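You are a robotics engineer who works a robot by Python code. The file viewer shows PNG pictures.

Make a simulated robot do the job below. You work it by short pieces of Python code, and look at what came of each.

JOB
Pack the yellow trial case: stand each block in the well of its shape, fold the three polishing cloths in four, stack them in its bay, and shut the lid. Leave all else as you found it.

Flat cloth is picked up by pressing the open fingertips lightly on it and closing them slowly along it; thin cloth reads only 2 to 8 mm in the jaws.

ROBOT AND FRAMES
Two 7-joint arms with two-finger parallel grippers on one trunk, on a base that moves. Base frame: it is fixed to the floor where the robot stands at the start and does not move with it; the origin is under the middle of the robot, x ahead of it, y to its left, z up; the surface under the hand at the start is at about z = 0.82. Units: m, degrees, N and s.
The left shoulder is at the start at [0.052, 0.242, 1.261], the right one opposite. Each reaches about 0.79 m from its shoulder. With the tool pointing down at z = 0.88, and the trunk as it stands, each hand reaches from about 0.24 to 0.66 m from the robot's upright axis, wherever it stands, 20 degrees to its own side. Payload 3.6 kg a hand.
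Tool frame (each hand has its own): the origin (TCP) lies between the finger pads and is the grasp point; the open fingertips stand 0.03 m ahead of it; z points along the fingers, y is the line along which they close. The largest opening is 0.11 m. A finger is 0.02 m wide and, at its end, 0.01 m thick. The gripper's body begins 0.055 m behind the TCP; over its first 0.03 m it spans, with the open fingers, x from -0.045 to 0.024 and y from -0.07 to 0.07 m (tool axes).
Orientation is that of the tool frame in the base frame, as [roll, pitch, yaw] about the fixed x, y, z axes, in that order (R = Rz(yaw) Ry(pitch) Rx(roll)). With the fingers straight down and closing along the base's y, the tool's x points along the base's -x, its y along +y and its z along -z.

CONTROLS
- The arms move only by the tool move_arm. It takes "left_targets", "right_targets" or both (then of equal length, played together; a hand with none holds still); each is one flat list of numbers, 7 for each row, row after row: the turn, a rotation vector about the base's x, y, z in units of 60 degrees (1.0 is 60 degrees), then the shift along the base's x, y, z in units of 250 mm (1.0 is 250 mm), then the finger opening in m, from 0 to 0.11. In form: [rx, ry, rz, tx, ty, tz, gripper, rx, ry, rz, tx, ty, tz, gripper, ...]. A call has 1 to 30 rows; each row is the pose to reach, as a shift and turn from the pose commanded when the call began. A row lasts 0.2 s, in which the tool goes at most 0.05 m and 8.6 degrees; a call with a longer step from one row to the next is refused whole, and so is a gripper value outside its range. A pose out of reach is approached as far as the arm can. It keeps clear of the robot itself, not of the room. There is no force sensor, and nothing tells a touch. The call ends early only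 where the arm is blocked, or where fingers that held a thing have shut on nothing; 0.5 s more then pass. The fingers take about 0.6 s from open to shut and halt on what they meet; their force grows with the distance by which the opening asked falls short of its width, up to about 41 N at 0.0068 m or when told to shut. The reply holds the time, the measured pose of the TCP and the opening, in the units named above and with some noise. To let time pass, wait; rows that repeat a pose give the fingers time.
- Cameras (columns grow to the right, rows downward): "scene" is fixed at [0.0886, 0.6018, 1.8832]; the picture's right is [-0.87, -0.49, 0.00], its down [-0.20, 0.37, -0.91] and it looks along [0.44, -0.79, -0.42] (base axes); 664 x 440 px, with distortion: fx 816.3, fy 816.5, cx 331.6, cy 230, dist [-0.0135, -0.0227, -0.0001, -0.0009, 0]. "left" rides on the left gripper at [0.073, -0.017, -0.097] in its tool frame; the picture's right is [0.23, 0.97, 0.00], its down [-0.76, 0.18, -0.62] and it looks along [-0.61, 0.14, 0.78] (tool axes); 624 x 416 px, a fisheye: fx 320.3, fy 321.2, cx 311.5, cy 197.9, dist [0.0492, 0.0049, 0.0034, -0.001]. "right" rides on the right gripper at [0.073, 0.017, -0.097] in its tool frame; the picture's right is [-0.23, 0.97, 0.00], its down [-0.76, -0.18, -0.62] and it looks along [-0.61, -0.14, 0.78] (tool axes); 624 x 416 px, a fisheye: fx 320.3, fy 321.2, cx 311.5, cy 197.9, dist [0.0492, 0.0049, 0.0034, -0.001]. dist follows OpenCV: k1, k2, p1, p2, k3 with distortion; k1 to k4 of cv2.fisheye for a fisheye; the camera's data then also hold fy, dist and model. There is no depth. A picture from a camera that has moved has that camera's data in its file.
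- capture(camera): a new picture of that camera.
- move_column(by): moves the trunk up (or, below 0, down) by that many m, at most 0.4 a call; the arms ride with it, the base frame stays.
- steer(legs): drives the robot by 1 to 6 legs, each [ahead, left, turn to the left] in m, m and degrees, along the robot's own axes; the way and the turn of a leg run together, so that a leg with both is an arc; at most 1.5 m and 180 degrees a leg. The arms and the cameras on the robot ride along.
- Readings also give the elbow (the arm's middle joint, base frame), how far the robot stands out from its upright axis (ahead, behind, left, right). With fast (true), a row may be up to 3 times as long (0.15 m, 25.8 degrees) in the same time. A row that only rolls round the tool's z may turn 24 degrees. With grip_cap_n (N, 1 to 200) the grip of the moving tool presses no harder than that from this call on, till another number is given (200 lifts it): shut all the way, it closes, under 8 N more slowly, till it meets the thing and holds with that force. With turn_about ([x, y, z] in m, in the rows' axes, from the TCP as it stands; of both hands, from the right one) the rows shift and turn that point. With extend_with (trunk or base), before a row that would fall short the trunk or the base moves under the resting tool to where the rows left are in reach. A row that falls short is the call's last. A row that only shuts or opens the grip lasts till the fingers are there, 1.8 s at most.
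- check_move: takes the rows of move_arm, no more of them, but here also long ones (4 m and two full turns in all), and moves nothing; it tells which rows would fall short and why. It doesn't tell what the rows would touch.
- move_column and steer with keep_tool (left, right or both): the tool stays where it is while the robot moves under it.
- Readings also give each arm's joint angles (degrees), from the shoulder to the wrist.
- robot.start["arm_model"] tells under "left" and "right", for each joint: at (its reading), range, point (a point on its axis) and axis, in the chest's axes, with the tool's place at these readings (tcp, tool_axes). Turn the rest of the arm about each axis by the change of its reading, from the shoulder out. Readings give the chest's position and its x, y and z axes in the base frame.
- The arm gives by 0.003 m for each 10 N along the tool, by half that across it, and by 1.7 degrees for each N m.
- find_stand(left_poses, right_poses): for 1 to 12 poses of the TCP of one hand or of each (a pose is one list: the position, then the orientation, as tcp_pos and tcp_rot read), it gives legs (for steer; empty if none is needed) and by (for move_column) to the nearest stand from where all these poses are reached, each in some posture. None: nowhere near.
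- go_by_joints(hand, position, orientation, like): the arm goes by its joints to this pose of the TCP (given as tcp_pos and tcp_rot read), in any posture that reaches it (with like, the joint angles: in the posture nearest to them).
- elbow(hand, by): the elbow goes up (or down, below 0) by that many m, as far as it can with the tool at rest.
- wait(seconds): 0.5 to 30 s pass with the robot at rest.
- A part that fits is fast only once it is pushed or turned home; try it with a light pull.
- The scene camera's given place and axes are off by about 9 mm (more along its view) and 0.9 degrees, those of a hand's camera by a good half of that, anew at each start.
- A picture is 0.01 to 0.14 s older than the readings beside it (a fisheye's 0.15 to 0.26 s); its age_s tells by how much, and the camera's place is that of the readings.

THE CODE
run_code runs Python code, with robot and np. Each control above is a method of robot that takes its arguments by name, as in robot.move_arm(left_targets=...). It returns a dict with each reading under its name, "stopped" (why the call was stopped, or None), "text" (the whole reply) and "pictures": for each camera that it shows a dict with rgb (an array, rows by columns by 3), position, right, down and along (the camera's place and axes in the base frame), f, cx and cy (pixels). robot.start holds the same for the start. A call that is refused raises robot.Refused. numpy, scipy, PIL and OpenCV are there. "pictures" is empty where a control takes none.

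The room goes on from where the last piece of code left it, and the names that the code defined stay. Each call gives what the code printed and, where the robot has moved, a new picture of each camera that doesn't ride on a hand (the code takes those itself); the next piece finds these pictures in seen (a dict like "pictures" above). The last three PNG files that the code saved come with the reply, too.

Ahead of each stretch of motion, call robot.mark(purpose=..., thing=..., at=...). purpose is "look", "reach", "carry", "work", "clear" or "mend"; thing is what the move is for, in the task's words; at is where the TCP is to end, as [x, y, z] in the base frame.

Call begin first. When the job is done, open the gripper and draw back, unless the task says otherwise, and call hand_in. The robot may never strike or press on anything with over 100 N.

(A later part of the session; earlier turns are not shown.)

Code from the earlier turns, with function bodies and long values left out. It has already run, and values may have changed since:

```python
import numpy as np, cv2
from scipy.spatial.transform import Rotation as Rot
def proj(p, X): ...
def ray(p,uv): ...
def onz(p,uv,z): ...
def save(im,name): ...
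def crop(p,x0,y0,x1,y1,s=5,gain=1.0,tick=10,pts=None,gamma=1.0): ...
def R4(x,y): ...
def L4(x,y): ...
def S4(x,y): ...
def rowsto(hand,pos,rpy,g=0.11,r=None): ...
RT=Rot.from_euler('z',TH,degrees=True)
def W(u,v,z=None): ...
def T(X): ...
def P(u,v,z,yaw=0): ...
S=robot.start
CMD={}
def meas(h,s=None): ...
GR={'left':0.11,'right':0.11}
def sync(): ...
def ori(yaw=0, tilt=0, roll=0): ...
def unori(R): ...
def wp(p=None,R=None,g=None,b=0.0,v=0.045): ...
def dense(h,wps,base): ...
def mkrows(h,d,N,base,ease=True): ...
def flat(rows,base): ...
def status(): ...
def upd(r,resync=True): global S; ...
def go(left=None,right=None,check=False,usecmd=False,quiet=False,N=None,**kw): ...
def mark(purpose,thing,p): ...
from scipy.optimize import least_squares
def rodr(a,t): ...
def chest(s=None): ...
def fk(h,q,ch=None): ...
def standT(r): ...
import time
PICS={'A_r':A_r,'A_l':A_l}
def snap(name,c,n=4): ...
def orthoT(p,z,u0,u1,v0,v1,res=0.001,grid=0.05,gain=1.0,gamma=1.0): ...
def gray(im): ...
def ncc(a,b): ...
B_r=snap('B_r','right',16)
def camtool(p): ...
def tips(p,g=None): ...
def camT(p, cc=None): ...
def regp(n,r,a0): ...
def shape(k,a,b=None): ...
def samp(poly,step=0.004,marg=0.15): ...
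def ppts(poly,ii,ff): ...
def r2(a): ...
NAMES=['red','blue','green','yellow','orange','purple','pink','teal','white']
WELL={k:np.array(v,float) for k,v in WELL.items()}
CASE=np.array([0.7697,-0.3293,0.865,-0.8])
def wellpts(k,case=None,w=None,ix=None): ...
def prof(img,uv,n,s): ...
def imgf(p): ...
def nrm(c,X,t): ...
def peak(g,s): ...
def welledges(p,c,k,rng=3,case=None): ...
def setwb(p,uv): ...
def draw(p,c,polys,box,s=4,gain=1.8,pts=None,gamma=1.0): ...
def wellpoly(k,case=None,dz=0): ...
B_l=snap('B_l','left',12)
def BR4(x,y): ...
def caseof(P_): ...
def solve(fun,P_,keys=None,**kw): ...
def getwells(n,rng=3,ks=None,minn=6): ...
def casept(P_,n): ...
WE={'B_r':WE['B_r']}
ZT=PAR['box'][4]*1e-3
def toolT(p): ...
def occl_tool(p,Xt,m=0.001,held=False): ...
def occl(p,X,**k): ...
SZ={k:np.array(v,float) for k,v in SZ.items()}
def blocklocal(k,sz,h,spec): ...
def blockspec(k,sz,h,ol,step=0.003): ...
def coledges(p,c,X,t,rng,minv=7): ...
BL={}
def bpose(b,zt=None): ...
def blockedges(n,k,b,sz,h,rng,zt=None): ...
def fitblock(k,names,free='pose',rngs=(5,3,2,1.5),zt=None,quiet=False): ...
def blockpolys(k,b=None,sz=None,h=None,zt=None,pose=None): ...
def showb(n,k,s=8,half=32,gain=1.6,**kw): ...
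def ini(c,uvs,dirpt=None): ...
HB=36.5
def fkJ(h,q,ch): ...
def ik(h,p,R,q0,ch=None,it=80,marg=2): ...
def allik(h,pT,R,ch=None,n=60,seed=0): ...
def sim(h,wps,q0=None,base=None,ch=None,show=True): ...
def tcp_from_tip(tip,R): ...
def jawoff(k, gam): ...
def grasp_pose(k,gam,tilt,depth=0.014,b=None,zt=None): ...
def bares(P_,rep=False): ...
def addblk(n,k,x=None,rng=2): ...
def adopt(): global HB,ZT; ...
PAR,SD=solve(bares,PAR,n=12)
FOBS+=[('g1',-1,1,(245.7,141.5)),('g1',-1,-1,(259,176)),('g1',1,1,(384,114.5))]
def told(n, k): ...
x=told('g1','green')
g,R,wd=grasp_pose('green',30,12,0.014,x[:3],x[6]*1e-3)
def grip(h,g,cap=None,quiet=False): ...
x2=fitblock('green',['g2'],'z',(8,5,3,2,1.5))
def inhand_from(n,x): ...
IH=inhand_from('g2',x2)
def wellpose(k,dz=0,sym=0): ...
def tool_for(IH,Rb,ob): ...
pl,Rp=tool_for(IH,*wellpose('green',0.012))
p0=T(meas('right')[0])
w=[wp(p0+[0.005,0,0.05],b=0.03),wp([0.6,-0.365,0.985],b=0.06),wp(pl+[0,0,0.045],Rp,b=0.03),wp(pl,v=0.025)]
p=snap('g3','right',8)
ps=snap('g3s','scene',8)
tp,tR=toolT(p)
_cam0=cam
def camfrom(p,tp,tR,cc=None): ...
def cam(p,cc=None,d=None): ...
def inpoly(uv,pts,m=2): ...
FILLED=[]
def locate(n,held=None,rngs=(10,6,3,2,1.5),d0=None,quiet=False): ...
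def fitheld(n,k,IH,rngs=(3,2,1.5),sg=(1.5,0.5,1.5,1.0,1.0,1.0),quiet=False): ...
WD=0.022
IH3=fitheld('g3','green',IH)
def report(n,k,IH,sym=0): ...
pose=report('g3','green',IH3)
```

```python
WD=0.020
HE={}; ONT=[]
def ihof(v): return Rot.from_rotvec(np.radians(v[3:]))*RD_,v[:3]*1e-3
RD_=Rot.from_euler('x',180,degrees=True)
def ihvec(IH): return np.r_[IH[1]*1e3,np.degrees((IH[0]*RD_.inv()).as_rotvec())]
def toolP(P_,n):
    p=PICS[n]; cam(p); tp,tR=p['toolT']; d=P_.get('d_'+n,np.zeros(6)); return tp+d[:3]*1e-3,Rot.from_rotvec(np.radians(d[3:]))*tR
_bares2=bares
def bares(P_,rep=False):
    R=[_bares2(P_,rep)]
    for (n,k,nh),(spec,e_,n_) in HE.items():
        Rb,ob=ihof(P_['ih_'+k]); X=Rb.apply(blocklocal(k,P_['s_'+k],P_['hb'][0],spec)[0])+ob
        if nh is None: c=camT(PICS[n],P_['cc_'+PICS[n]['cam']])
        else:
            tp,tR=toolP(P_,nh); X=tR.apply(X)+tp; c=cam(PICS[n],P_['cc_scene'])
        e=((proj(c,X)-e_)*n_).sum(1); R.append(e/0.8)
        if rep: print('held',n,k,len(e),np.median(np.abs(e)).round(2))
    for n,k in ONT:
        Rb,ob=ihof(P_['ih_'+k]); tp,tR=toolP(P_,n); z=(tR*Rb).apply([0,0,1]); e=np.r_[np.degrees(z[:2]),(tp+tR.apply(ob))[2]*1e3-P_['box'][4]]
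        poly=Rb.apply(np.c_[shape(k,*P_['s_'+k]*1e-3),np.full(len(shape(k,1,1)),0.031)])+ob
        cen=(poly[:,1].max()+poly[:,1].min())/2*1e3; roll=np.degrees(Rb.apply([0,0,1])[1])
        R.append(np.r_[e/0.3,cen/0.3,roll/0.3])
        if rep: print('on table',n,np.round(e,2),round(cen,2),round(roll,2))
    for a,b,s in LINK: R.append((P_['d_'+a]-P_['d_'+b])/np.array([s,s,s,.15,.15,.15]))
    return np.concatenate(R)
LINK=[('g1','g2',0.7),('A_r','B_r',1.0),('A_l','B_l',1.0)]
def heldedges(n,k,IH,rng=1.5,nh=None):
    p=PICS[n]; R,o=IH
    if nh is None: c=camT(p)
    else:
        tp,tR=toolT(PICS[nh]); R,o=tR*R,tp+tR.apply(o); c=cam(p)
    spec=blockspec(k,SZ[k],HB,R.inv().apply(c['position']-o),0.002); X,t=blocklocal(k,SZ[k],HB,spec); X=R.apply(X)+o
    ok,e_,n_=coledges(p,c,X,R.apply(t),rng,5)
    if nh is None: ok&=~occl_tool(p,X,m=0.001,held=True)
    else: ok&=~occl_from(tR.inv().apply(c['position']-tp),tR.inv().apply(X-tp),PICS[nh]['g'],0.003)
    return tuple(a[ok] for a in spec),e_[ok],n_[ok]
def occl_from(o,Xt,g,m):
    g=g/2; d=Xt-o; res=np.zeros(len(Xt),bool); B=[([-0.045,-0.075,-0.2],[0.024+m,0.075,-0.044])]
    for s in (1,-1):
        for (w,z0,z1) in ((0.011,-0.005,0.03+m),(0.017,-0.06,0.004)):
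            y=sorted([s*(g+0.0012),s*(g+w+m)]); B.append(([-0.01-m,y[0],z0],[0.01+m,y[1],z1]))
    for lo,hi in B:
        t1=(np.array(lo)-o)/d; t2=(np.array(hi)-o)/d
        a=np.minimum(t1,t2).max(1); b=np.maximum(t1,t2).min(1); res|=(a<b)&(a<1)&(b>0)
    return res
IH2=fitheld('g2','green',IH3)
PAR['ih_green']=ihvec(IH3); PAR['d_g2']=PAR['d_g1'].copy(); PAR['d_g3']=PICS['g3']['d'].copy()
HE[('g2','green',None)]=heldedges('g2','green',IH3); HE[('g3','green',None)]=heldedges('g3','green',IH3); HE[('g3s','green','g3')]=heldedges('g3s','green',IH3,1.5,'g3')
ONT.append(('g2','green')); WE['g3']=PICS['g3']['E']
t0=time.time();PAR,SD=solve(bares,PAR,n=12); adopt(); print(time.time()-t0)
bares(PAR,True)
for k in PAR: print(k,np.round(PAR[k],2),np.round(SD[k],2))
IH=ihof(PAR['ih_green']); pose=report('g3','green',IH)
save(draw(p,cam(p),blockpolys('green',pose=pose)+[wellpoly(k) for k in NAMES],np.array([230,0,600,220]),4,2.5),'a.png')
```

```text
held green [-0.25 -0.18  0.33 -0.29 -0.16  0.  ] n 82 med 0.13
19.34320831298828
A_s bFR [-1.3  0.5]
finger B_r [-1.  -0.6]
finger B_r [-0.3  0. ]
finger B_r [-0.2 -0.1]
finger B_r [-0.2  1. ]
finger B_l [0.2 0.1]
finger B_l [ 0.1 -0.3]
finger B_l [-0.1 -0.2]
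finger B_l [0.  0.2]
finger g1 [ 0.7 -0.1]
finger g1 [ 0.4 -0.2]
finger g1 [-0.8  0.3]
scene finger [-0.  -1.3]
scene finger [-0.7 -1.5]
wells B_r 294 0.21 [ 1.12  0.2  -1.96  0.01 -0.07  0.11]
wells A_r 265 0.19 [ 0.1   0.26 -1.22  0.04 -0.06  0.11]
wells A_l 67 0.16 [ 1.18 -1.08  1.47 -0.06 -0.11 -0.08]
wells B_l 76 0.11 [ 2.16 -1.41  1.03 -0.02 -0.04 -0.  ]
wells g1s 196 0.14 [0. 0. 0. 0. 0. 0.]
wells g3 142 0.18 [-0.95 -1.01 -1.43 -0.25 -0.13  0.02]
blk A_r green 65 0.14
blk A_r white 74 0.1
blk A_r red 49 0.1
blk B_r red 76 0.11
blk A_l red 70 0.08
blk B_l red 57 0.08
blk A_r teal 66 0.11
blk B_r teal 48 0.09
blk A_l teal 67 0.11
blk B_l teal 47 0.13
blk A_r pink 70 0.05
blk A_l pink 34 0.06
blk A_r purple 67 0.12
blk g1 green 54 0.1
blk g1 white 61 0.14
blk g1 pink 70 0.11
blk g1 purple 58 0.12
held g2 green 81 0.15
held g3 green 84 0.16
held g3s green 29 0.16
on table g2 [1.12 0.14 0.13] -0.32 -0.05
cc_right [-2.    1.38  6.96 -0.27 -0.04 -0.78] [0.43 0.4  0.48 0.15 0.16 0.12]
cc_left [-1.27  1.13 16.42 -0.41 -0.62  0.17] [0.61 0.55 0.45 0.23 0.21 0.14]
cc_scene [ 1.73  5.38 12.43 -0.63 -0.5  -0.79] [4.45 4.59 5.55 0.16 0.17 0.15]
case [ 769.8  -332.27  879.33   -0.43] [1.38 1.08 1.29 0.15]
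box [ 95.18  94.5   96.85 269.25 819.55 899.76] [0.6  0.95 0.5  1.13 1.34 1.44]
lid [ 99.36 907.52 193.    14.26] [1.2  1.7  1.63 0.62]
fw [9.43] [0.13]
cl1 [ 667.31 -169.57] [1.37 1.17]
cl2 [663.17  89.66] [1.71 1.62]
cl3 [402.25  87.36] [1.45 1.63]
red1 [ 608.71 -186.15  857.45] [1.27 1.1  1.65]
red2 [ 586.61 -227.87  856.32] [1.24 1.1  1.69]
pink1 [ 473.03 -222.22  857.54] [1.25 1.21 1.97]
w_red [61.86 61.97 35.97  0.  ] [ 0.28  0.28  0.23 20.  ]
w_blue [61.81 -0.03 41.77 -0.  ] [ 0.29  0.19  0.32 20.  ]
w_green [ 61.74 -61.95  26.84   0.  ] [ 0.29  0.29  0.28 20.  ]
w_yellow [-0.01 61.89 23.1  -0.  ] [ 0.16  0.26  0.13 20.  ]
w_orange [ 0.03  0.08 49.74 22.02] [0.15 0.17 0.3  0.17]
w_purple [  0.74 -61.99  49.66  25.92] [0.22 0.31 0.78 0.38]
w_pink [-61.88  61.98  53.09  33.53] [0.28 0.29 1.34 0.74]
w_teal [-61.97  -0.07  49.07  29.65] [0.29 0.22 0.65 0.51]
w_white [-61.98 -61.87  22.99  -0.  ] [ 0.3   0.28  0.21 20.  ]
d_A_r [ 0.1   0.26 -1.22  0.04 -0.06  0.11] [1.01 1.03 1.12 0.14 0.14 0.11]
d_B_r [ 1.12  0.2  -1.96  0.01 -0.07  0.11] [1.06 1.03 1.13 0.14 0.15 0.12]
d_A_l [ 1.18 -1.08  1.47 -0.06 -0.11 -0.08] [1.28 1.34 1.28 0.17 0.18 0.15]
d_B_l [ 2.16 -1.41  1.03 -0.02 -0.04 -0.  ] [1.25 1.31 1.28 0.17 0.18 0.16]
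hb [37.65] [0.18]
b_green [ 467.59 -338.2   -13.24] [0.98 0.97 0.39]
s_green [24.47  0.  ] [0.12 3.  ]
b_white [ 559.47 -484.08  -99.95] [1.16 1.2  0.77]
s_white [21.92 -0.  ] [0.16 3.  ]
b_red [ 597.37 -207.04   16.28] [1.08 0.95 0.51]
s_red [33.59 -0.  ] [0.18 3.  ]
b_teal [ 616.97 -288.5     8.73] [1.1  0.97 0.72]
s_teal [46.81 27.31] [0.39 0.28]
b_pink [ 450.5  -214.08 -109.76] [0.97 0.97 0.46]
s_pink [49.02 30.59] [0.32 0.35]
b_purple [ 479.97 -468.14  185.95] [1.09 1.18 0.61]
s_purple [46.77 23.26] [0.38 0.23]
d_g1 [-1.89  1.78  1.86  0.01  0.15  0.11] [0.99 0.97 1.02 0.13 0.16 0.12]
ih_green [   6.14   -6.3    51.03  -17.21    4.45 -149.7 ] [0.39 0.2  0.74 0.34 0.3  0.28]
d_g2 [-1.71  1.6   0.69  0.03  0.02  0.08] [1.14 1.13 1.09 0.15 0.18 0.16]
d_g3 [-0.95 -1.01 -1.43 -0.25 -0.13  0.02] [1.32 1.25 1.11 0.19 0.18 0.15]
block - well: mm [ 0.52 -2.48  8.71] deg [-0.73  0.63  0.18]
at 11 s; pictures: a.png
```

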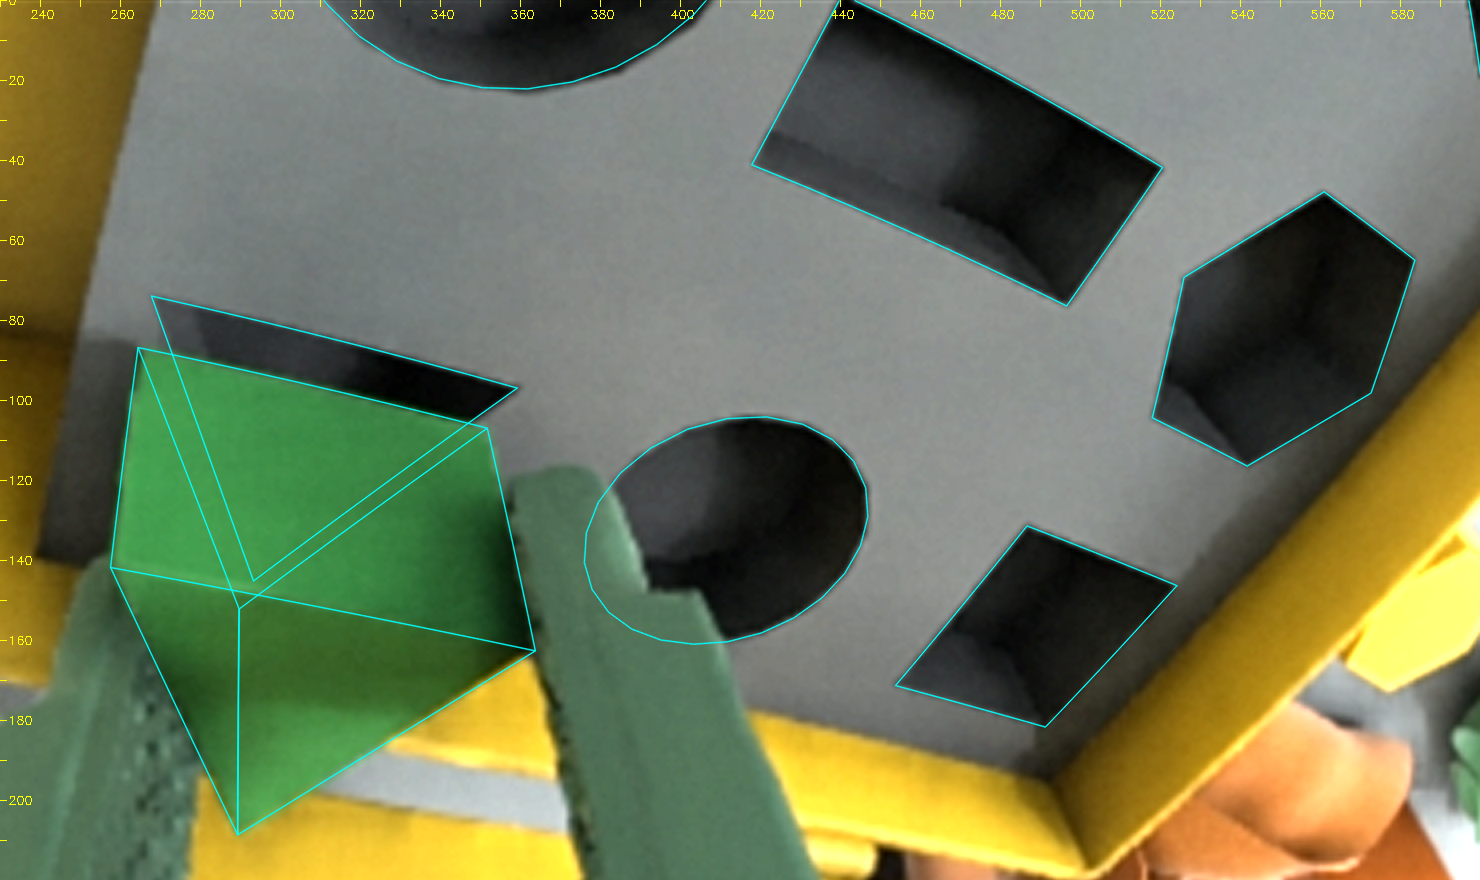

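```python
def corrected(h,n,k,IH,dz,sym=0,rot=1.0):
    # commanded tool pose that brings the held block onto the well's axis, dz above the foam
    tp,tR=toolT(PICS[n]); Rb,ob=tR*IH[0],tp+tR.apply(IH[1]); Rw,ow=wellpose(k,dz,sym)
    rv=(Rw*Rb.inv()).as_rotvec(); rv[:2]*=rot
    if k=='blue': rv[2]=0
    dR=Rot.from_rotvec(rv); dp=ow-dR.apply(ob-tp)-tp
    cp,cR=PICS[n]['cmd']; return T(cp)+dp,RT*dR*RT.inv()*cR
_snap=snap
def snap(name,c,n=4):
    p=_snap(name,c,n)
    if c!='scene': p['cmd']=CMD[c]
    return p
PICS['g3']['cmd']=CMD['right']
q,Rq=corrected('right','g3','green',IH,0.002); print(q,unori(Rq))
r=go(right=[wp(q,Rq,v=0.005)],usecmd=True)
p=snap('g4','right',8); p['wb']=PICS['g3']['wb']
locate('g4',('green',IH),d0=PICS['g3']['d'],rngs=(4,2,1.5)); pose=report('g4','green',IH)
save(draw(p,cam(p),blockpolys('green',pose=pose)+[wellpoly(k) for k in NAMES],np.array([230,40,460,220]),6,2.5),'a.png')
```

```text
[ 0.824  -0.391   0.9343] [28.8685 12.9076  0.4397]
left T [0.4708 0.2901 1.1597] ypr [16.4 -0.1  0.2] g 0.1098 elb [0.289 0.513 1.325] q [111.4, 48.0, -91.8, 120.2, 142.7, -114.8, 110.8]
right T [ 0.8237 -0.391   0.9342] ypr [29.2 13.1  0.2] g 0.0365 elb [ 0.579 -0.248  1.239] q [93.9, 17.4, 125.9, 48.7, 60.3, 71.2, 79.8]
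t 12.3 chest [0.1829 0.0093 1.2626] stopped None
locate g4 [-1.28 -0.66 -1.99 -0.12 -0.17 -0.07] {'red': 35, 'blue': 11, 'yellow': 36, 'orange': 36, 'purple': 10, 'pink': 5} med 0.1
block - well: mm [-0.63  0.26  1.8 ] deg [ 0.09 -0.05  0.16]
at 12 s; pictures: scene, a.png
```

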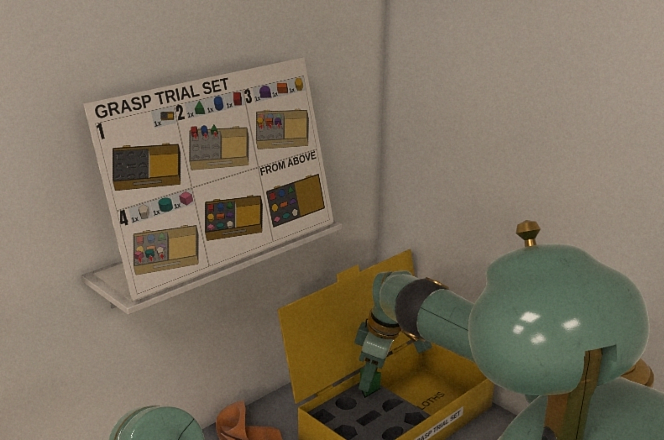

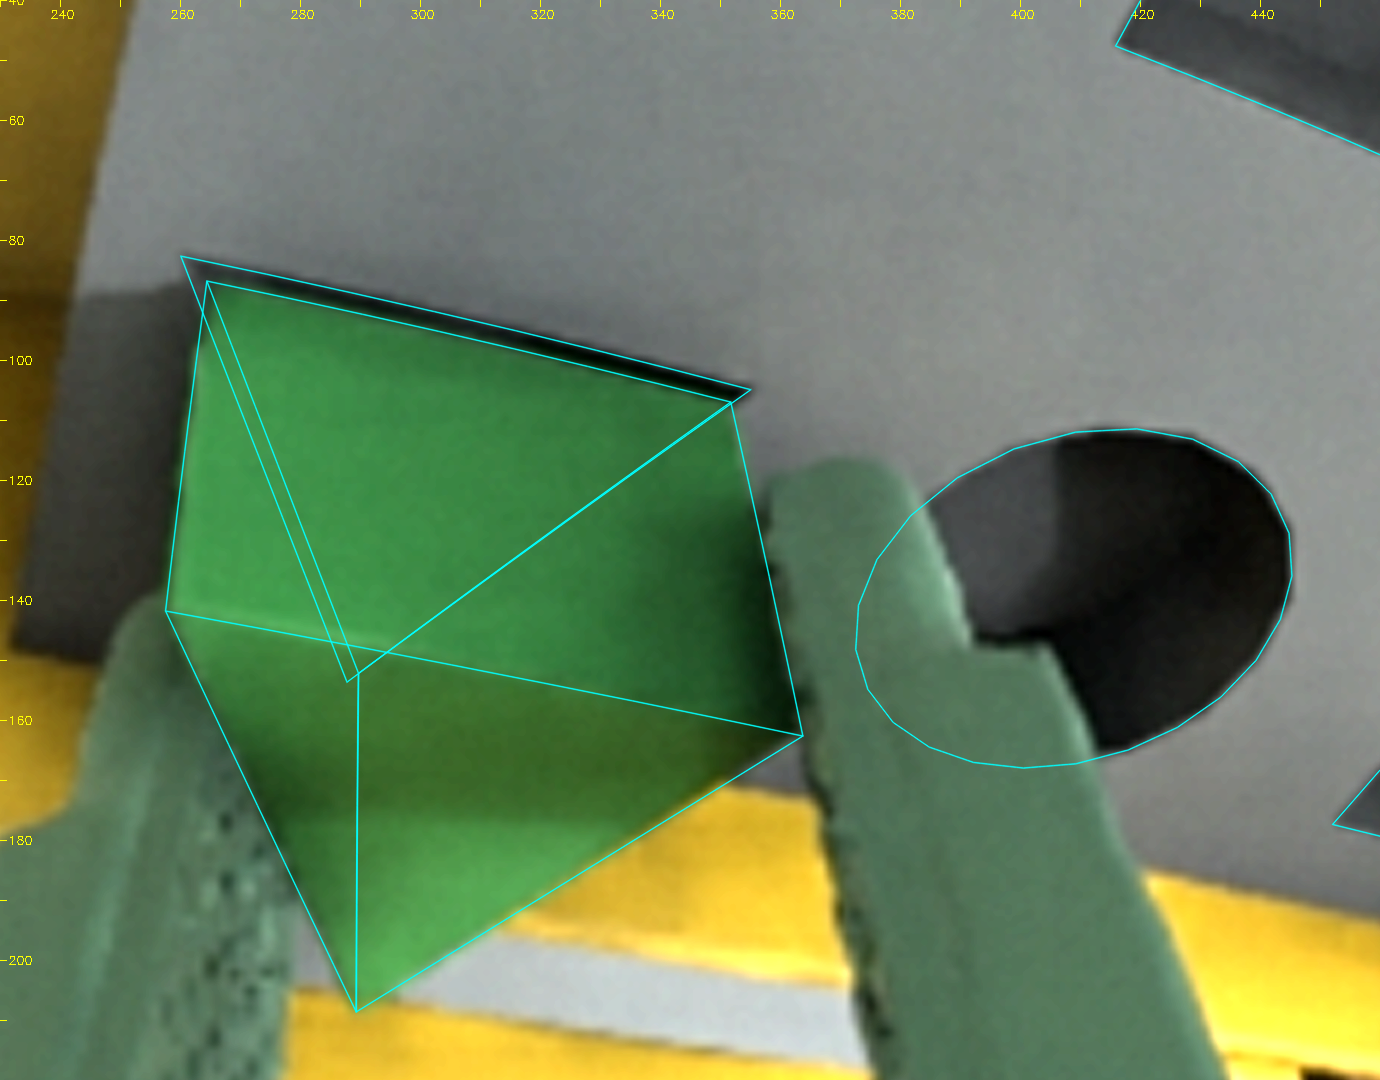

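```python
q1,Rq=corrected('right','g4','green',IH,0.0); q2,_=corrected('right','g4','green',IH,-0.0195)
mark('carry','green triangle block',q2)
r=go(right=[wp(q1,Rq,v=0.003),wp(q2,v=0.006)],usecmd=True); print('cmd',q2)
p=snap('g5','right',6); p['wb']=PICS['g3']['wb']
IH5=fitheld('g5','green',IH)
locate('g5',('green',IH5),d0=PICS['g4']['d'],rngs=(4,2,1.5)); pose=report('g5','green',IH5)
save(draw(p,cam(p),blockpolys('green',pose=pose)+[wellpoly(k) for k in NAMES],np.array([200,20,560,260]),4,2.5),'a.png')
```

```text
left T [0.4703 0.2901 1.1599] ypr [16.4 -0.1  0.2] g 0.1098 elb [0.289 0.513 1.325] q [111.4, 48.0, -91.8, 120.2, 142.7, -114.8, 110.8]
right T [ 0.8246 -0.391   0.9145] ypr [29.2 13.1  0.1] g 0.0365 elb [ 0.577 -0.255  1.221] q [90.5, 18.5, 126.5, 44.7, 61.8, 70.1, 81.6]
t 13.8 chest [0.1823 0.0095 1.2627] stopped None
cmd [ 0.8246 -0.3911  0.913 ]
held green [-0.08  0.01  0.07  1.03  0.24 -0.06] n 54 med 0.11
locate g5 [-1.52 -1.19 -1.64 -0.09 -0.12 -0.03] {'red': 16, 'blue': 10, 'yellow': 36, 'orange': 36, 'purple': 12} med 0.13
block - well: mm [  0.24  -0.71 -17.49] deg [-0.97 -0.32 -0.  ]
at 14 s; pictures: scene, a.png
```

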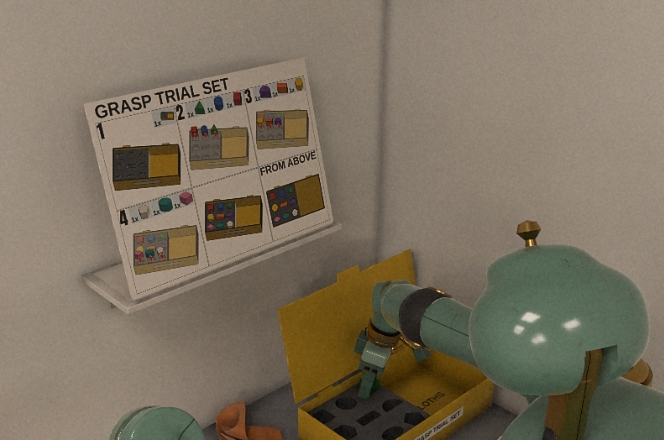

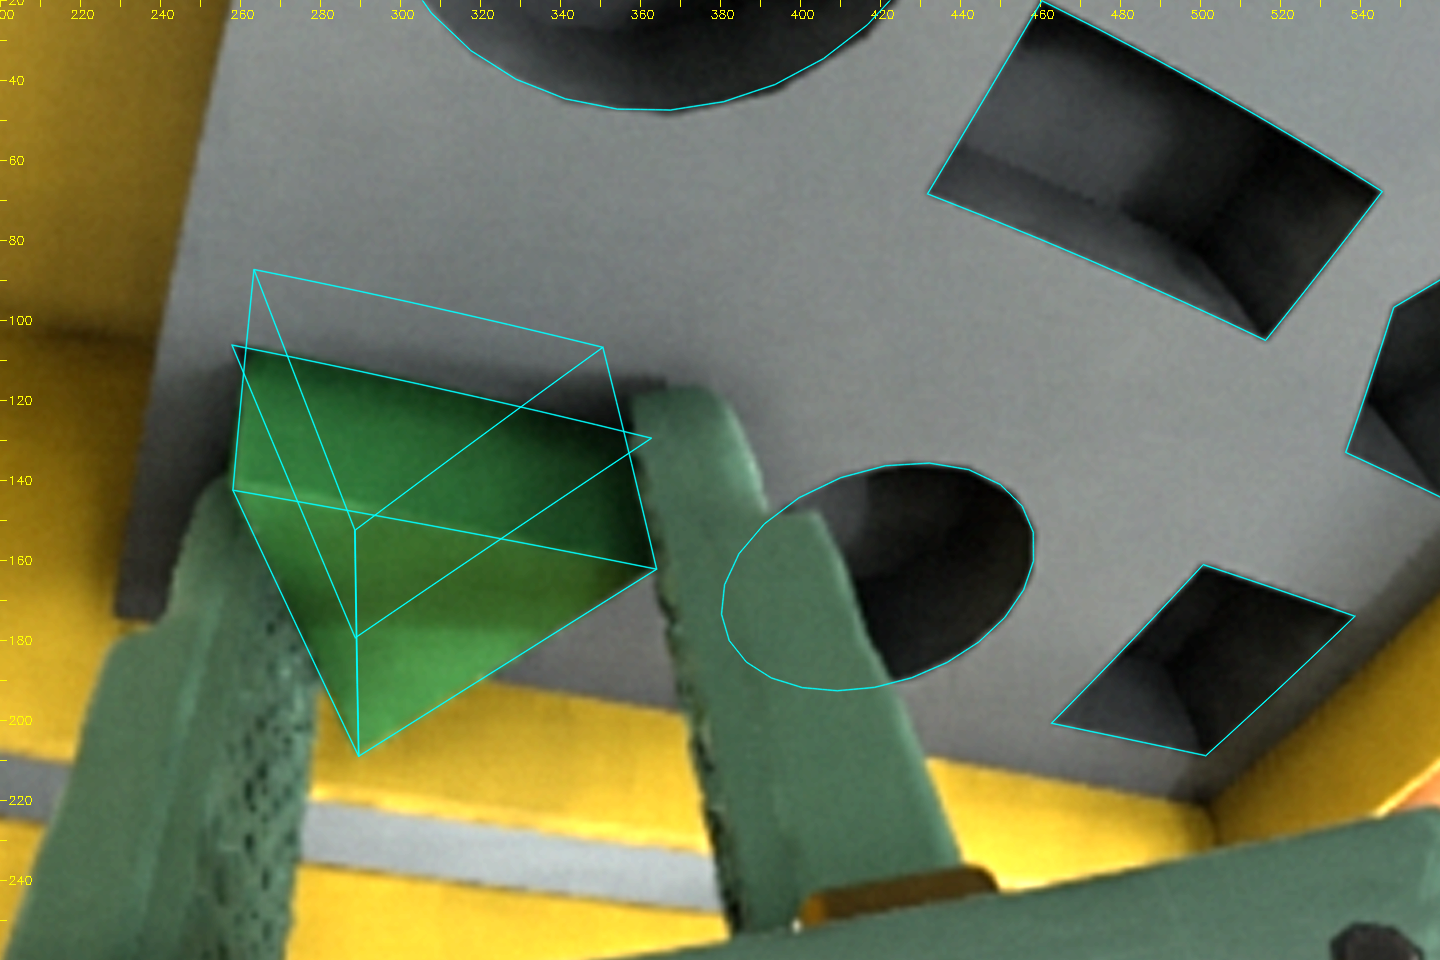

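```python
WD=0.018
BL['blue']=fitblock('blue',['B_r'],'',(2,),quiet=True)[:3]
BL['blue']=np.r_[onz(cam(B_r),(482.5,221.5),ZT+HB*1e-3)[:2]*1e3,0]; print(BL['blue'], onz(cam(B_l),(194,238.5),ZT))
for tilt in (15,20,25,30):
    g,R,wd=grasp_pose('blue',20,tilt,0.012)
    r=go(right=[wp([0.80,-0.39,1.0]),wp(g+[0,0,0.1],R),wp(g)],check=True)
for tilt in (15,20,25):
    g,R,wd=grasp_pose('orange',0,tilt,0.012)
    r=go(right=[wp([0.80,-0.39,1.0]),wp(g+[0,0,0.1],R),wp(g)],check=True)
cs=cam(ps)
for uv in [(127,313),(84,277),(342,229),(131,298)]:
    r_=ray(cs,uv); print(uv,[np.round(cs['position']+r_*(u-cs['position'][0])/r_[0],3) for u in (1.02,0.95,0.92)])
print(onz(cam(B_r),(420,234),ZT),onz(cam(B_r),(480,236),ZT))
```

```text
[944.8504  39.2617   0.    ] [0.9253 0.0418 0.8195]
16 rows: right hand would fall short: row 11, 12, 13, 14, 15, 16 (row 11: the arm is stretched; short by 0.043 m and 1.0 degrees; the last pose is in reach with the trunk moved by -0.2 m; with extend_with the robot looks for a place from which the rows are in reach)
16 rows: right hand would fall short: row 11, 12, 13, 14, 15, 16 (row 11: the arm is stretched; short by 0.017 m and 0.0 degrees; the last pose is in reach with the trunk moved by -0.25 m; with extend_with the robot looks for a place from which the rows are in reach)
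16 rows: right hand would fall short: row 12, 13, 14, 15, 16 (row 12: the arm is stretched; short by 0.033 m and 1.0 degrees; the last pose is in reach with the trunk moved by -0.25 m; with extend_with the robot looks for a place from which the rows are in reach)
16 rows: right hand would fall short: row 12, 13, 14, 15, 16 (row 12: the arm is stretched; short by 0.007 m and 0.0 degrees; the last pose is in reach with the trunk moved by -0.2 m; with extend_with the robot looks for a place from which the rows are in reach)
14 rows: right hand would fall short: row 11, 12, 13, 14 (row 11: the arm is stretched; short by 0.034 m and 0.0 degrees; the last pose is in reach with the trunk moved by -0.2 m; with extend_with the robot looks for a place from which the rows are in reach)
14 rows: right hand would fall short: row 11, 12, 13, 14 (row 11: the arm is stretched; short by 0.004 m and 0.0 degrees; the last pose is in reach with the trunk moved by -0.15 m; with extend_with the robot looks for a place from which the rows are in reach)
14 rows: right hand would fall short: row 13, 14 (row 13: the arm is stretched; short by 0.037 m and 0.0 degrees; the last pose is in reach with the trunk moved by -0.15 m; with extend_with the robot looks for a place from which the rows are in reach)
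(127, 313) [array([1.02 , 0.012, 1.144]), array([0.95 , 0.049, 1.19 ]), array([0.92 , 0.065, 1.21 ])]
(84, 277) [array([1.02 , 0.08 , 1.239]), array([0.95 , 0.112, 1.28 ]), array([0.92 , 0.127, 1.297])]
(342, 229) [array([ 1.02 , -0.504,  1.136]), array([ 0.95 , -0.433,  1.183]), array([ 0.92 , -0.403,  1.203])]
(131, 298) [array([1.02 , 0.001, 1.169]), array([0.95 , 0.039, 1.214]), array([0.92 , 0.055, 1.233])]
[ 1.0223 -0.0684  0.8195] [1.024  0.0851 0.8195]
at 14 s; pictures: scene
```

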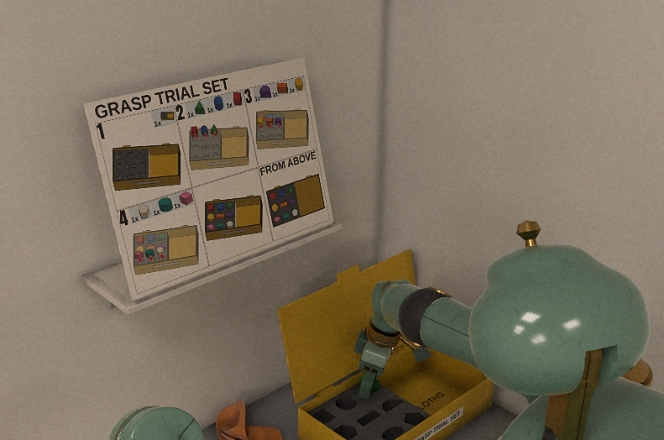

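```python
p0=T(CMD['right'][0])
mark('clear','green triangle block',p0+[0,0,0.04])
grip('right',0.046)
FILLED.append('green')
mark('reach','blue round block',[0.78,-0.22,0.99])
r=go(right=[wp(p0+[-0.004,0,0.045],b=0.02,v=0.03),wp([0.78,-0.22,0.99],ori(20,20),0.06)],usecmd=True)
upd(robot.move_column(by=-0.1,keep_tool='right')); print(S['text']); status()
p=snap('b0','right',6); setwb(p,(320,100))
save(draw(p,cam(p),blockpolys('green',pose=wellpose('green',-WD))+blockpolys('blue')+blockpolys('orange')+blockpolys('yellow'),np.array([0,0,624,300]),2,1.8),'a.png')
```

```text
right opening 0.0464 None
left T [0.4709 0.2901 1.1597] ypr [16.4 -0.1  0.3] g 0.1098 elb [0.289 0.513 1.325] q [111.5, 48.0, -91.8, 120.2, 142.9, -114.9, 110.9]
right T [ 0.779  -0.22    0.9904] ypr [20.1 20.3 -0.2] g 0.0581 elb [ 0.539 -0.069  1.319] q [109.4, -16.6, 127.4, 92.5, 83.0, 61.6, 78.4]
t 16.3 chest [0.1834 0.0094 1.2622] stopped None
clock: 18.5
left_tcp_pos: [0.5324, 0.1476, 1.06]
left_tcp_rot: [179.8, 0.0, -179.8]
left_grip_width: 0.1098
left_joint angles: [128.0, 49.2, -103.6, 126.6, 142.0, -104.0, 107.4]
left_elbow: [0.4289, 0.417, 1.261]
right_tcp_pos: [0.6872, -0.4288, 0.9903]
right_tcp_rot: [-179.8, 20.3, -176.0]
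right_grip_width: 0.0581
right_joint angles: [127.1, -20.8, 123.4, 102.4, 70.7, 70.2, 77.1]
right_elbow: [0.5001, -0.196, 1.2842]
trunk travel left (down, up): [-0.276, 0.487]
robot x, y, heading: [0.1441, -0.0413, -0.1]
stands out: [0.56, 0.31, 0.53, 0.45]
chest position: [0.2071, -0.042, 1.1639]
chest axes: [[0.9856, -0.0015, -0.1692], [0.0015, 1.0, 0.0], [0.1692, -0.0002, 0.9856]]
left T [0.4701 0.2903 1.06  ] ypr [16.4 -0.   0.2] g 0.1098 elb [0.296 0.52  1.261] q [128.0, 49.2, -103.6, 126.6, 142.0, -104.0, 107.4]
right T [ 0.7795 -0.2201  0.9903] ypr [20.2 20.3 -0.2] g 0.0581 elb [ 0.535 -0.049  1.284] q [127.1, -20.8, 123.4, 102.4, 70.7, 70.2, 77.1]
t 18.5 chest [0.2106 0.0174 1.1639] stopped None
at 18 s; pictures: scene, a.png
```

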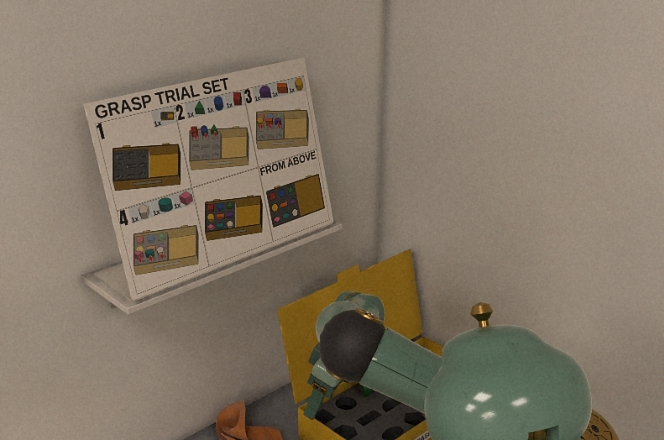

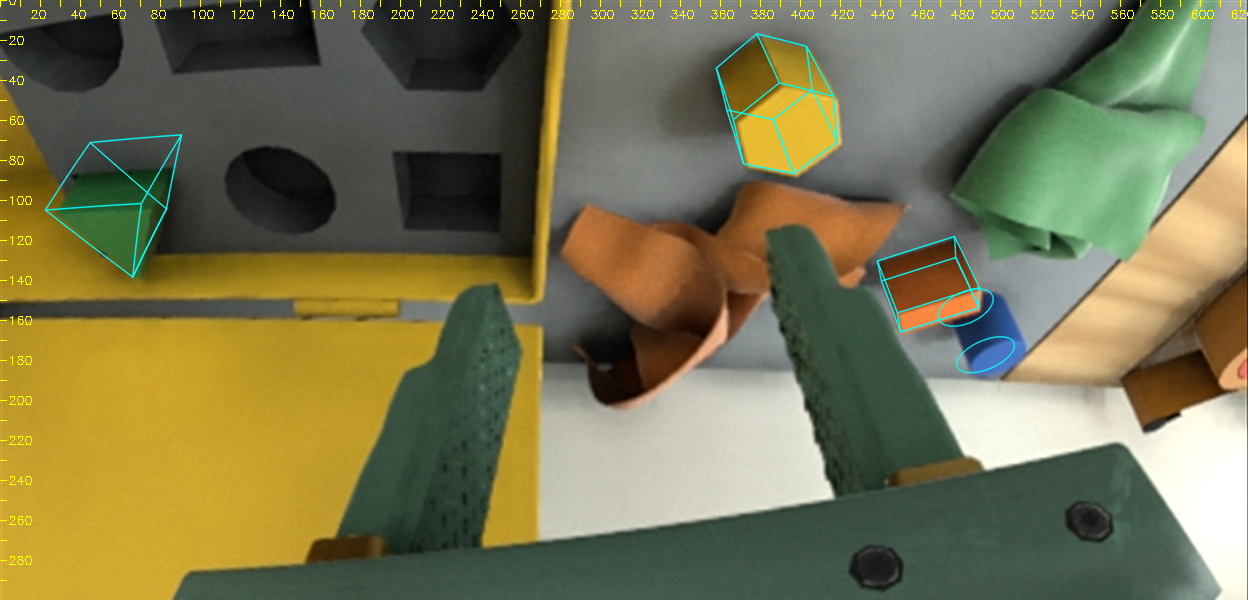

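```python
locate('b0',rngs=(5,3,2,1.5))
BL['blue']=np.array([949.,46,0])
x=fitblock('blue',['b0'],'',(6,4,2,1.5)); BL['blue']=x[:3]; BL['blue'][2]=0
x=fitblock('orange',['b0'],'s',(4,2,1.5)); BL['orange']=x[:3]
x=fitblock('yellow',['b0'],'s',(4,2,1.5)); BL['yellow']=x[:3]
upd(robot.move_column(by=-0.1,keep_tool='right')); status()
for tilt in (20,24,28):
    g,R,wd=grasp_pose('blue',20,tilt,0.012)
    w=[wp(g+[-0.012,-0.004,0.045],R),wp(g)]
    r=go(right=w,check=True); sim('right',w)
```

```text
locate b0 [-2.15 -1.75 -0.95 -0.06 -0.16 -0.05] {'red': 36, 'blue': 24, 'yellow': 22, 'orange': 25, 'purple': 27} med 0.14
blue [944.9  49.5  12.   39.4  -0.   37.7 819.5] n [46] med 0.11
orange [906.  -22.4  32.7  47.   20.8  37.7 819.5] n [45] med 0.06
yellow [ 810.4 -147.9   -3.9   21.9   -0.    37.7  819.5] n [59] med 0.06
left T [0.4701 0.2899 0.96  ] ypr [16.4 -0.   0.2] g 0.1098 elb [0.315 0.532 1.176] q [140.4, 50.8, -107.3, 134.5, 142.7, -99.6, 109.9]
right T [ 0.7792 -0.22    0.9913] ypr [20.1 20.3 -0.3] g 0.0581 elb [ 0.527 -0.036  1.245] q [147.5, -23.6, 119.5, 107.7, 54.5, 78.4, 77.8]
t 20.7 chest [0.2481 0.0282 1.0653] stopped None
10 rows: every row is in reach
sim err 0.0065 q [119. -18. 141.  37.  31.  65. 149.] elbow [ 0.599 -0.04   1.107] min v -0.056
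10 rows: every row is in reach
sim err 0.0121 q [123. -20. 144.  47.  36.  55. 147.] elbow [ 0.589 -0.029  1.124] min v -0.057
10 rows: right hand would fall short: row 6, 7, 8 (row 6: joint 2, 3 at its end (1 is at the shoulder); short by 0.01 m and 0.0 degrees; another posture of the arm reaches the last pose; with extend_with the robot looks for a place from which the rows are in reach)
sim err 0.0175 q [124. -21. 145.  51.  42.  49. 144.] elbow [ 0.585 -0.026  1.129] min v -0.057
at 21 s; pictures: scene
```

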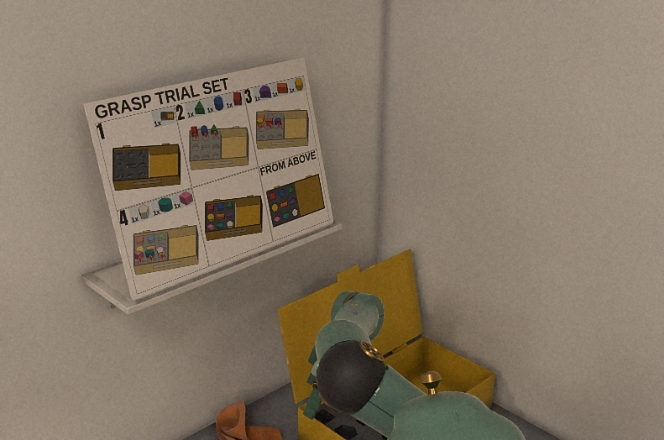

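```python
SZ['orange']=np.array([47.,19.8]); SZ['yellow']=np.array([21.7,0]); SZ['blue']=np.array([39.3,0])
g,R,wd=grasp_pose('blue',20,20,0.013)
hv=g+[-0.008,-0.003,0.04]
mark('reach','blue round block',hv)
r=go(right=[wp(hv+[-0.01,-0.02,0.03],R,0.06,b=0.03),wp(hv,v=0.03)])
p=snap('b1','right',6)
x=told('b1','blue'); xo=told('b1','orange')
save(draw(p,cam(p),blockpolys('blue',x[:3],zt=x[6]*1e-3)+blockpolys('orange',xo[:3],zt=xo[6]*1e-3),np.array([0,0,624,300]),2,1.6),'a.png')
```

```text
left T [0.4707 0.2904 0.9595] ypr [16.4 -0.1  0.1] g 0.1098 elb [0.315 0.533 1.175] q [140.9, 50.8, -107.2, 134.5, 143.3, -99.8, 110.0]
right T [0.93   0.0443 0.911 ] ypr [19.9 19.9  0.3] g 0.0581 elb [ 0.586 -0.027  1.131] q [124.4, -21.4, 135.7, 43.6, 36.6, 69.4, 144.0]
t 23.1 chest [0.2494 0.0287 1.0629] stopped None
blue [945.   50.5  -2.7  39.3   0.   37.7 821.1] n [72] med 0.13
orange [906.6 -21.1  32.7  47.   19.8  37.7 820.5] n [59] med 0.17
at 23 s; pictures: scene, a.png
```

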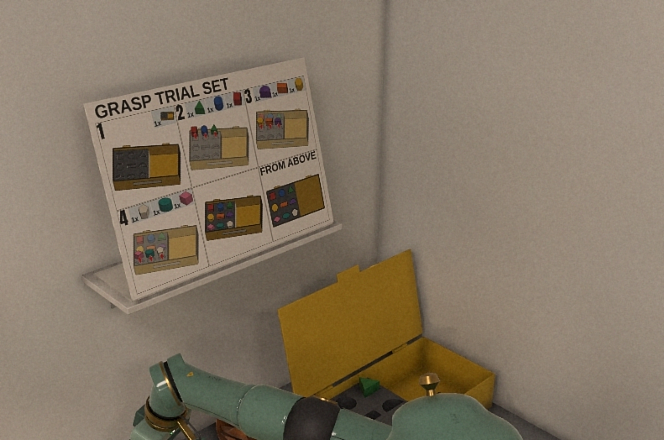

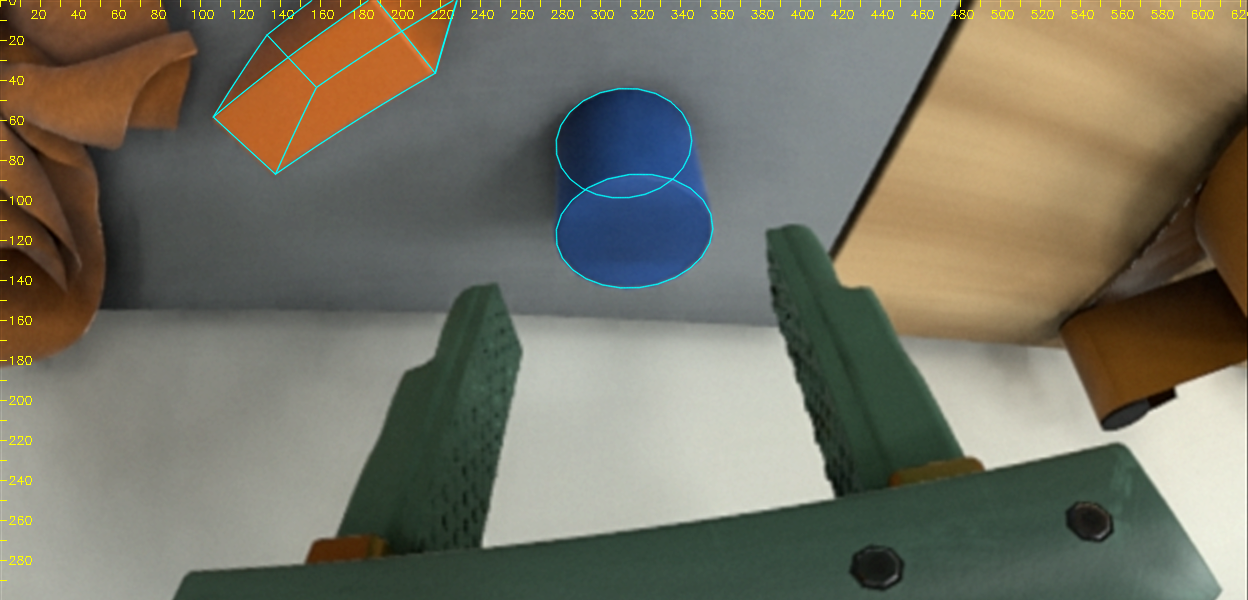

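```python
def pick(k,x,gam,tilt,depth=0.014,h='right',name=None,label=None):
    g,R,wd=grasp_pose(k,gam,tilt,depth,x[:3],x[6]*1e-3)
    mark('reach',label or k+' block',g)
    r=go(**{h:[wp(g+[0,0,0.018],R,v=0.03),wp(g,v=0.015)]},quiet=True)
    grip(h,0.0,25); print('expected width',round(wd,4))
    n=name or k+'_held'; p=snap(n,h,6)
    cp,cR=meas(h); Rb,ob=bpose(x,x[6]*1e-3); tR=RT.inv()*cR
    IH=(tR.inv()*Rb,tR.inv().apply(ob-T(cp)))
    IH2=fitheld(n,k,IH,(6,4,2,1.5),sg=(1.5,1.0,1.0,0.4,0.5,1.0))
    save(draw(p,camT(p),blockpolys(k,pose=IH2),np.array([200,50,440,260]),4,1.8),'held.png')
    return IH2
x[2]=0
IH=pick('blue',x,20,20,0.013,label='blue round block'); status()
pl,Rp=tool_for(IH,*wellpose('blue',0.008,-12)); print(pl,unori(Rp))
p0=T(meas('right')[0])
w=[wp(p0+[-0.01,0,0.07],b=0.04),wp([0.83,-0.08,0.985],b=0.05),wp([0.80,-0.27,0.98],Rp,b=0.04),wp(pl+[0,0,0.035],b=0.02),wp(pl,v=0.025)]
go(right=w,check=True); sim('right',w)
```

```text
right opening 0.0388 None
expected width 0.0392
held blue [-0.61 -0.36 -0.31 -0.18  1.12  1.45] n 104 med 0.19
left T [0.4708 0.2903 0.9594] ypr [16.4 -0.1  0.1] g 0.1098 elb [0.315 0.532 1.175] q [140.7, 50.8, -107.2, 134.5, 143.2, -99.8, 110.0]
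right T [0.9379 0.0479 0.8742] ypr [20.1 19.9 -0.2] g 0.0388 elb [ 0.595 -0.031  1.097] q [117.2, -20.6, 129.6, 37.6, 41.0, 68.8, 145.7]
t 24.8 chest [0.2494 0.0286 1.0634] stopped None
[ 0.8232 -0.3336  0.9397] [ 9.2263 21.0011 -0.9196]
14 rows: right hand would fall short: row 5 (row 5: joint 2, 3 at its end (1 is at the shoulder); short by 0.021 m and 0.0 degrees; another posture of the arm reaches the last pose; with extend_with the robot looks for a place from which the rows are in reach)
sim err 0.0157 q [153.   6. 135.  95.  44.  49.  98.] elbow [ 0.566 -0.184  1.269] min v -0.184
at 25 s; pictures: scene, held.png
```

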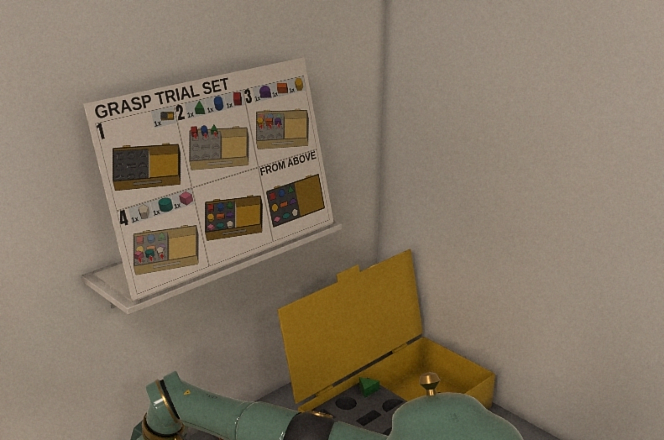

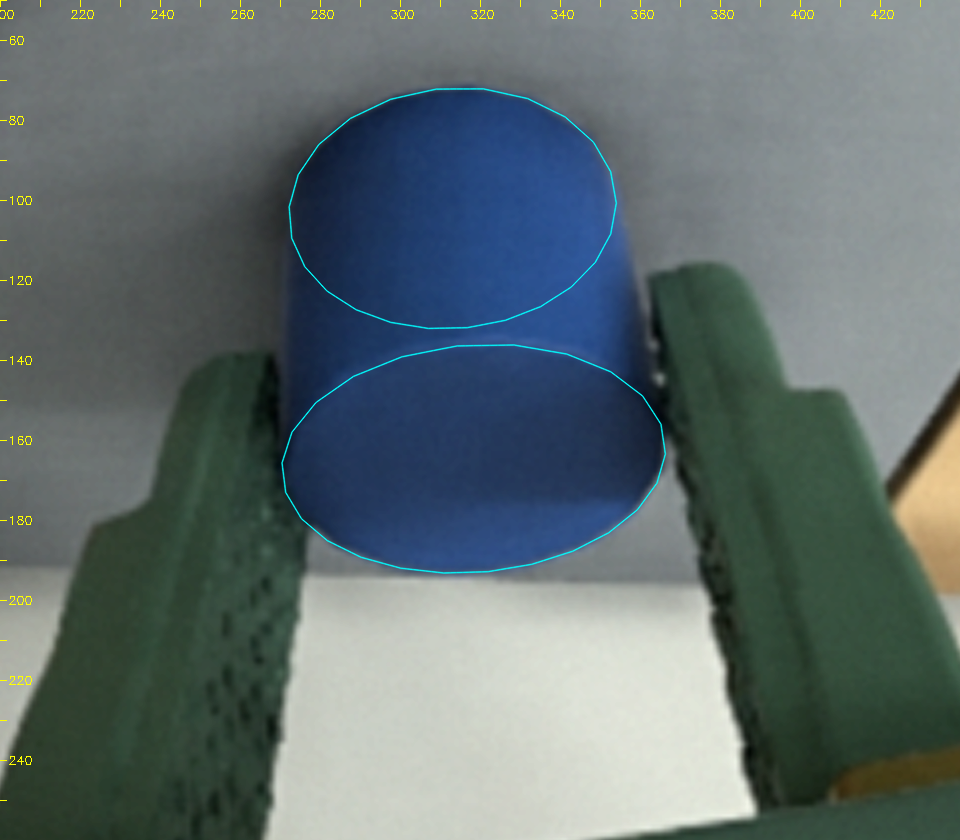

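```python
def fitheld(n,k,IH,rngs=(3,2,1.5),sg=(1.5,0.5,1.0,0.15,0.15,1.0),quiet=False):
    # rotation errors are about the block's own axes
    p=PICS[n]; c=camT(p); sg=np.array(sg); y=np.zeros(6); piv=np.array([0,0,0.023])
    def pose(y):
        dR=Rot.from_rotvec(IH[0].apply(np.radians(y[3:]*sg[3:]))); return dR*IH[0],piv+dR.apply(IH[1]-piv)+y[:3]*sg[:3]*1e-3
    for rng in rngs:
        R,o=pose(y); spec=blockspec(k,SZ[k],HB,R.inv().apply(c['position']-o),0.002); X,t=blocklocal(k,SZ[k],HB,spec)
        ok,e_,n_=coledges(p,c,R.apply(X)+o,R.apply(t),rng,5); ok&=~occl_tool(p,R.apply(X)+o,m=0.001,held=True)
        X=X[ok];e_=e_[ok];n_=n_[ok]
        def f(y):
            R,o=pose(y); return np.r_[((proj(c,R.apply(X)+o)-e_)*n_).sum(1),y*1.5]
        r=least_squares(f,y,loss='soft_l1',f_scale=0.7); y=r.x
    if not quiet: print('held',k,np.round(y*sg,2),'n',len(X),'med',np.median(np.abs(r.fun)).round(2),'o',np.round(pose(y)[1]*1e3,1))
    return pose(y)
def upright(n,k,x):
    cp,cR=PICS[n]['tool']; Rb,ob=bpose(x,x[6]*1e-3); tR=RT.inv()*cR
    return fitheld(n,k,(tR.inv()*Rb,tR.inv().apply(ob-T(cp))),(6,4,2,1.5),sg=(2,1.5,1.0,0.1,0.1,1.5 if k!='blue' else 0.01))
def pick(k,x,gam,tilt,depth=0.014,h='right',label=None):
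    g,R,wd=grasp_pose(k,gam,tilt,depth,x[:3],x[6]*1e-3)
    mark('reach',label or k+' block',g)
    r=go(**{h:[wp(g+[0,0,0.018],R,v=0.03),wp(g,v=0.015)]},quiet=True)
    grip(h,0.0,25); print('expected width',round(wd,4))
    n=k+'_held'; p=snap(n,h,6); IH2=upright(n,k,x)
    save(draw(p,camT(p),blockpolys(k,pose=IH2),np.array([200,50,440,260]),3,1.8),'held.png')
    return IH2
IH=upright('blue_held','blue',x)
pl,Rp=tool_for(IH,*wellpose('blue',0.008,-12)); print(pl,unori(Rp))
for via in ([0.88,-0.08,0.975],[0.87,-0.10,0.975]):
    w=[wp(p0+[-0.005,-0.005,0.06],b=0.03),wp(via,b=0.05),wp([0.80,-0.24,0.98],b=0.04),wp(pl+[0,0,0.035],Rp,b=0.02),wp(pl,v=0.025)]
    go(right=w,check=True); sim('right',w)
```

```text
held blue [-0.38 -0.3  -0.52  0.02  0.05 -0.  ] n 95 med 0.3 o [10.6 -0.  51.9]
[ 0.8239 -0.3336  0.9398] [ 7.6822 19.9401 -0.2351]
13 rows: every row is in reach
sim err 0.0001 q [153.   6. 135.  94.  41.  50. 102.] elbow [ 0.567 -0.186  1.268] min v -0.186
13 rows: every row is in reach
sim err 0.0001 q [153.   6. 135.  94.  41.  50. 102.] elbow [ 0.567 -0.185  1.268] min v -0.185
at 25 s; pictures: scene
```

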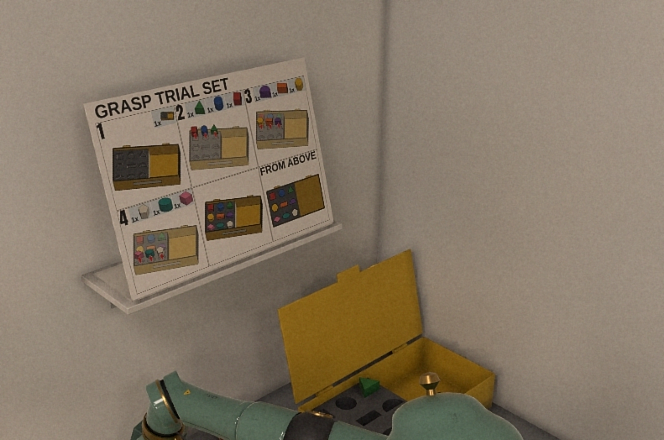

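```python
DW=np.array([-1.5,-1.2,-1.5,-0.1,-0.15,0])
def hoverfit(k,IH,sym=0,h='right',n=None,rngs=(8,5,3,2,1.5),d0=None,box=(130,0,600,270)):
    n=n or k+'_hov'; p=snap(n,h,8); p['wb']=PICS['g3']['wb']
    IHn=fitheld(n,k,IH,sg=(1,.5,.7,0.15,0.15,1.0 if k!='blue' else 0.01))
    locate(n,(k,IHn),d0=DW if d0 is None else d0,rngs=rngs); pose=report(n,k,IHn,sym)
    save(draw(p,cam(p),blockpolys(k,pose=pose)+[wellpoly(j) for j in NAMES if j not in FILLED],np.array(box),3,2.3),'a.png')
    return IHn
pl=pl-DW[:3]*1e-3
w=[wp(p0+[-0.005,-0.005,0.06],b=0.03),wp([0.87,-0.10,0.98],b=0.05),wp([0.80,-0.24,0.985],b=0.04),wp(pl+[0,0,0.035],Rp,b=0.02),wp(pl,v=0.025)]
mark('carry','blue round block',pl)
r=go(right=w)
IH=hoverfit('blue',IH,-12)
```

```text
left T [0.4706 0.2902 0.9596] ypr [16.4 -0.1  0.1] g 0.1098 elb [0.315 0.533 1.175] q [140.7, 50.8, -107.2, 134.5, 143.2, -99.8, 110.0]
right T [ 0.8251 -0.3332  0.9415] ypr [ 7.9 20.2 -0.3] g 0.0384 elb [ 0.586 -0.139  1.234] q [143.3, -2.1, 122.9, 93.8, 54.1, 64.4, 89.1]
t 27.8 chest [0.2492 0.0286 1.0635] stopped None
held blue [ 0.09  0.   -0.31  0.01  0.88 -0.  ] n 96 med 0.23 o [11.1  0.1 51.5]
locate blue_hov [-2.29 -0.38  0.1  -0.28 -0.09 -0.14] {'red': 36, 'blue': 11, 'yellow': 9, 'purple': 11} med 0.18
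block - well: mm [-1.36 -0.23 10.15] deg [-0.1   0.51  0.05]
at 28 s; pictures: scene, a.png
```

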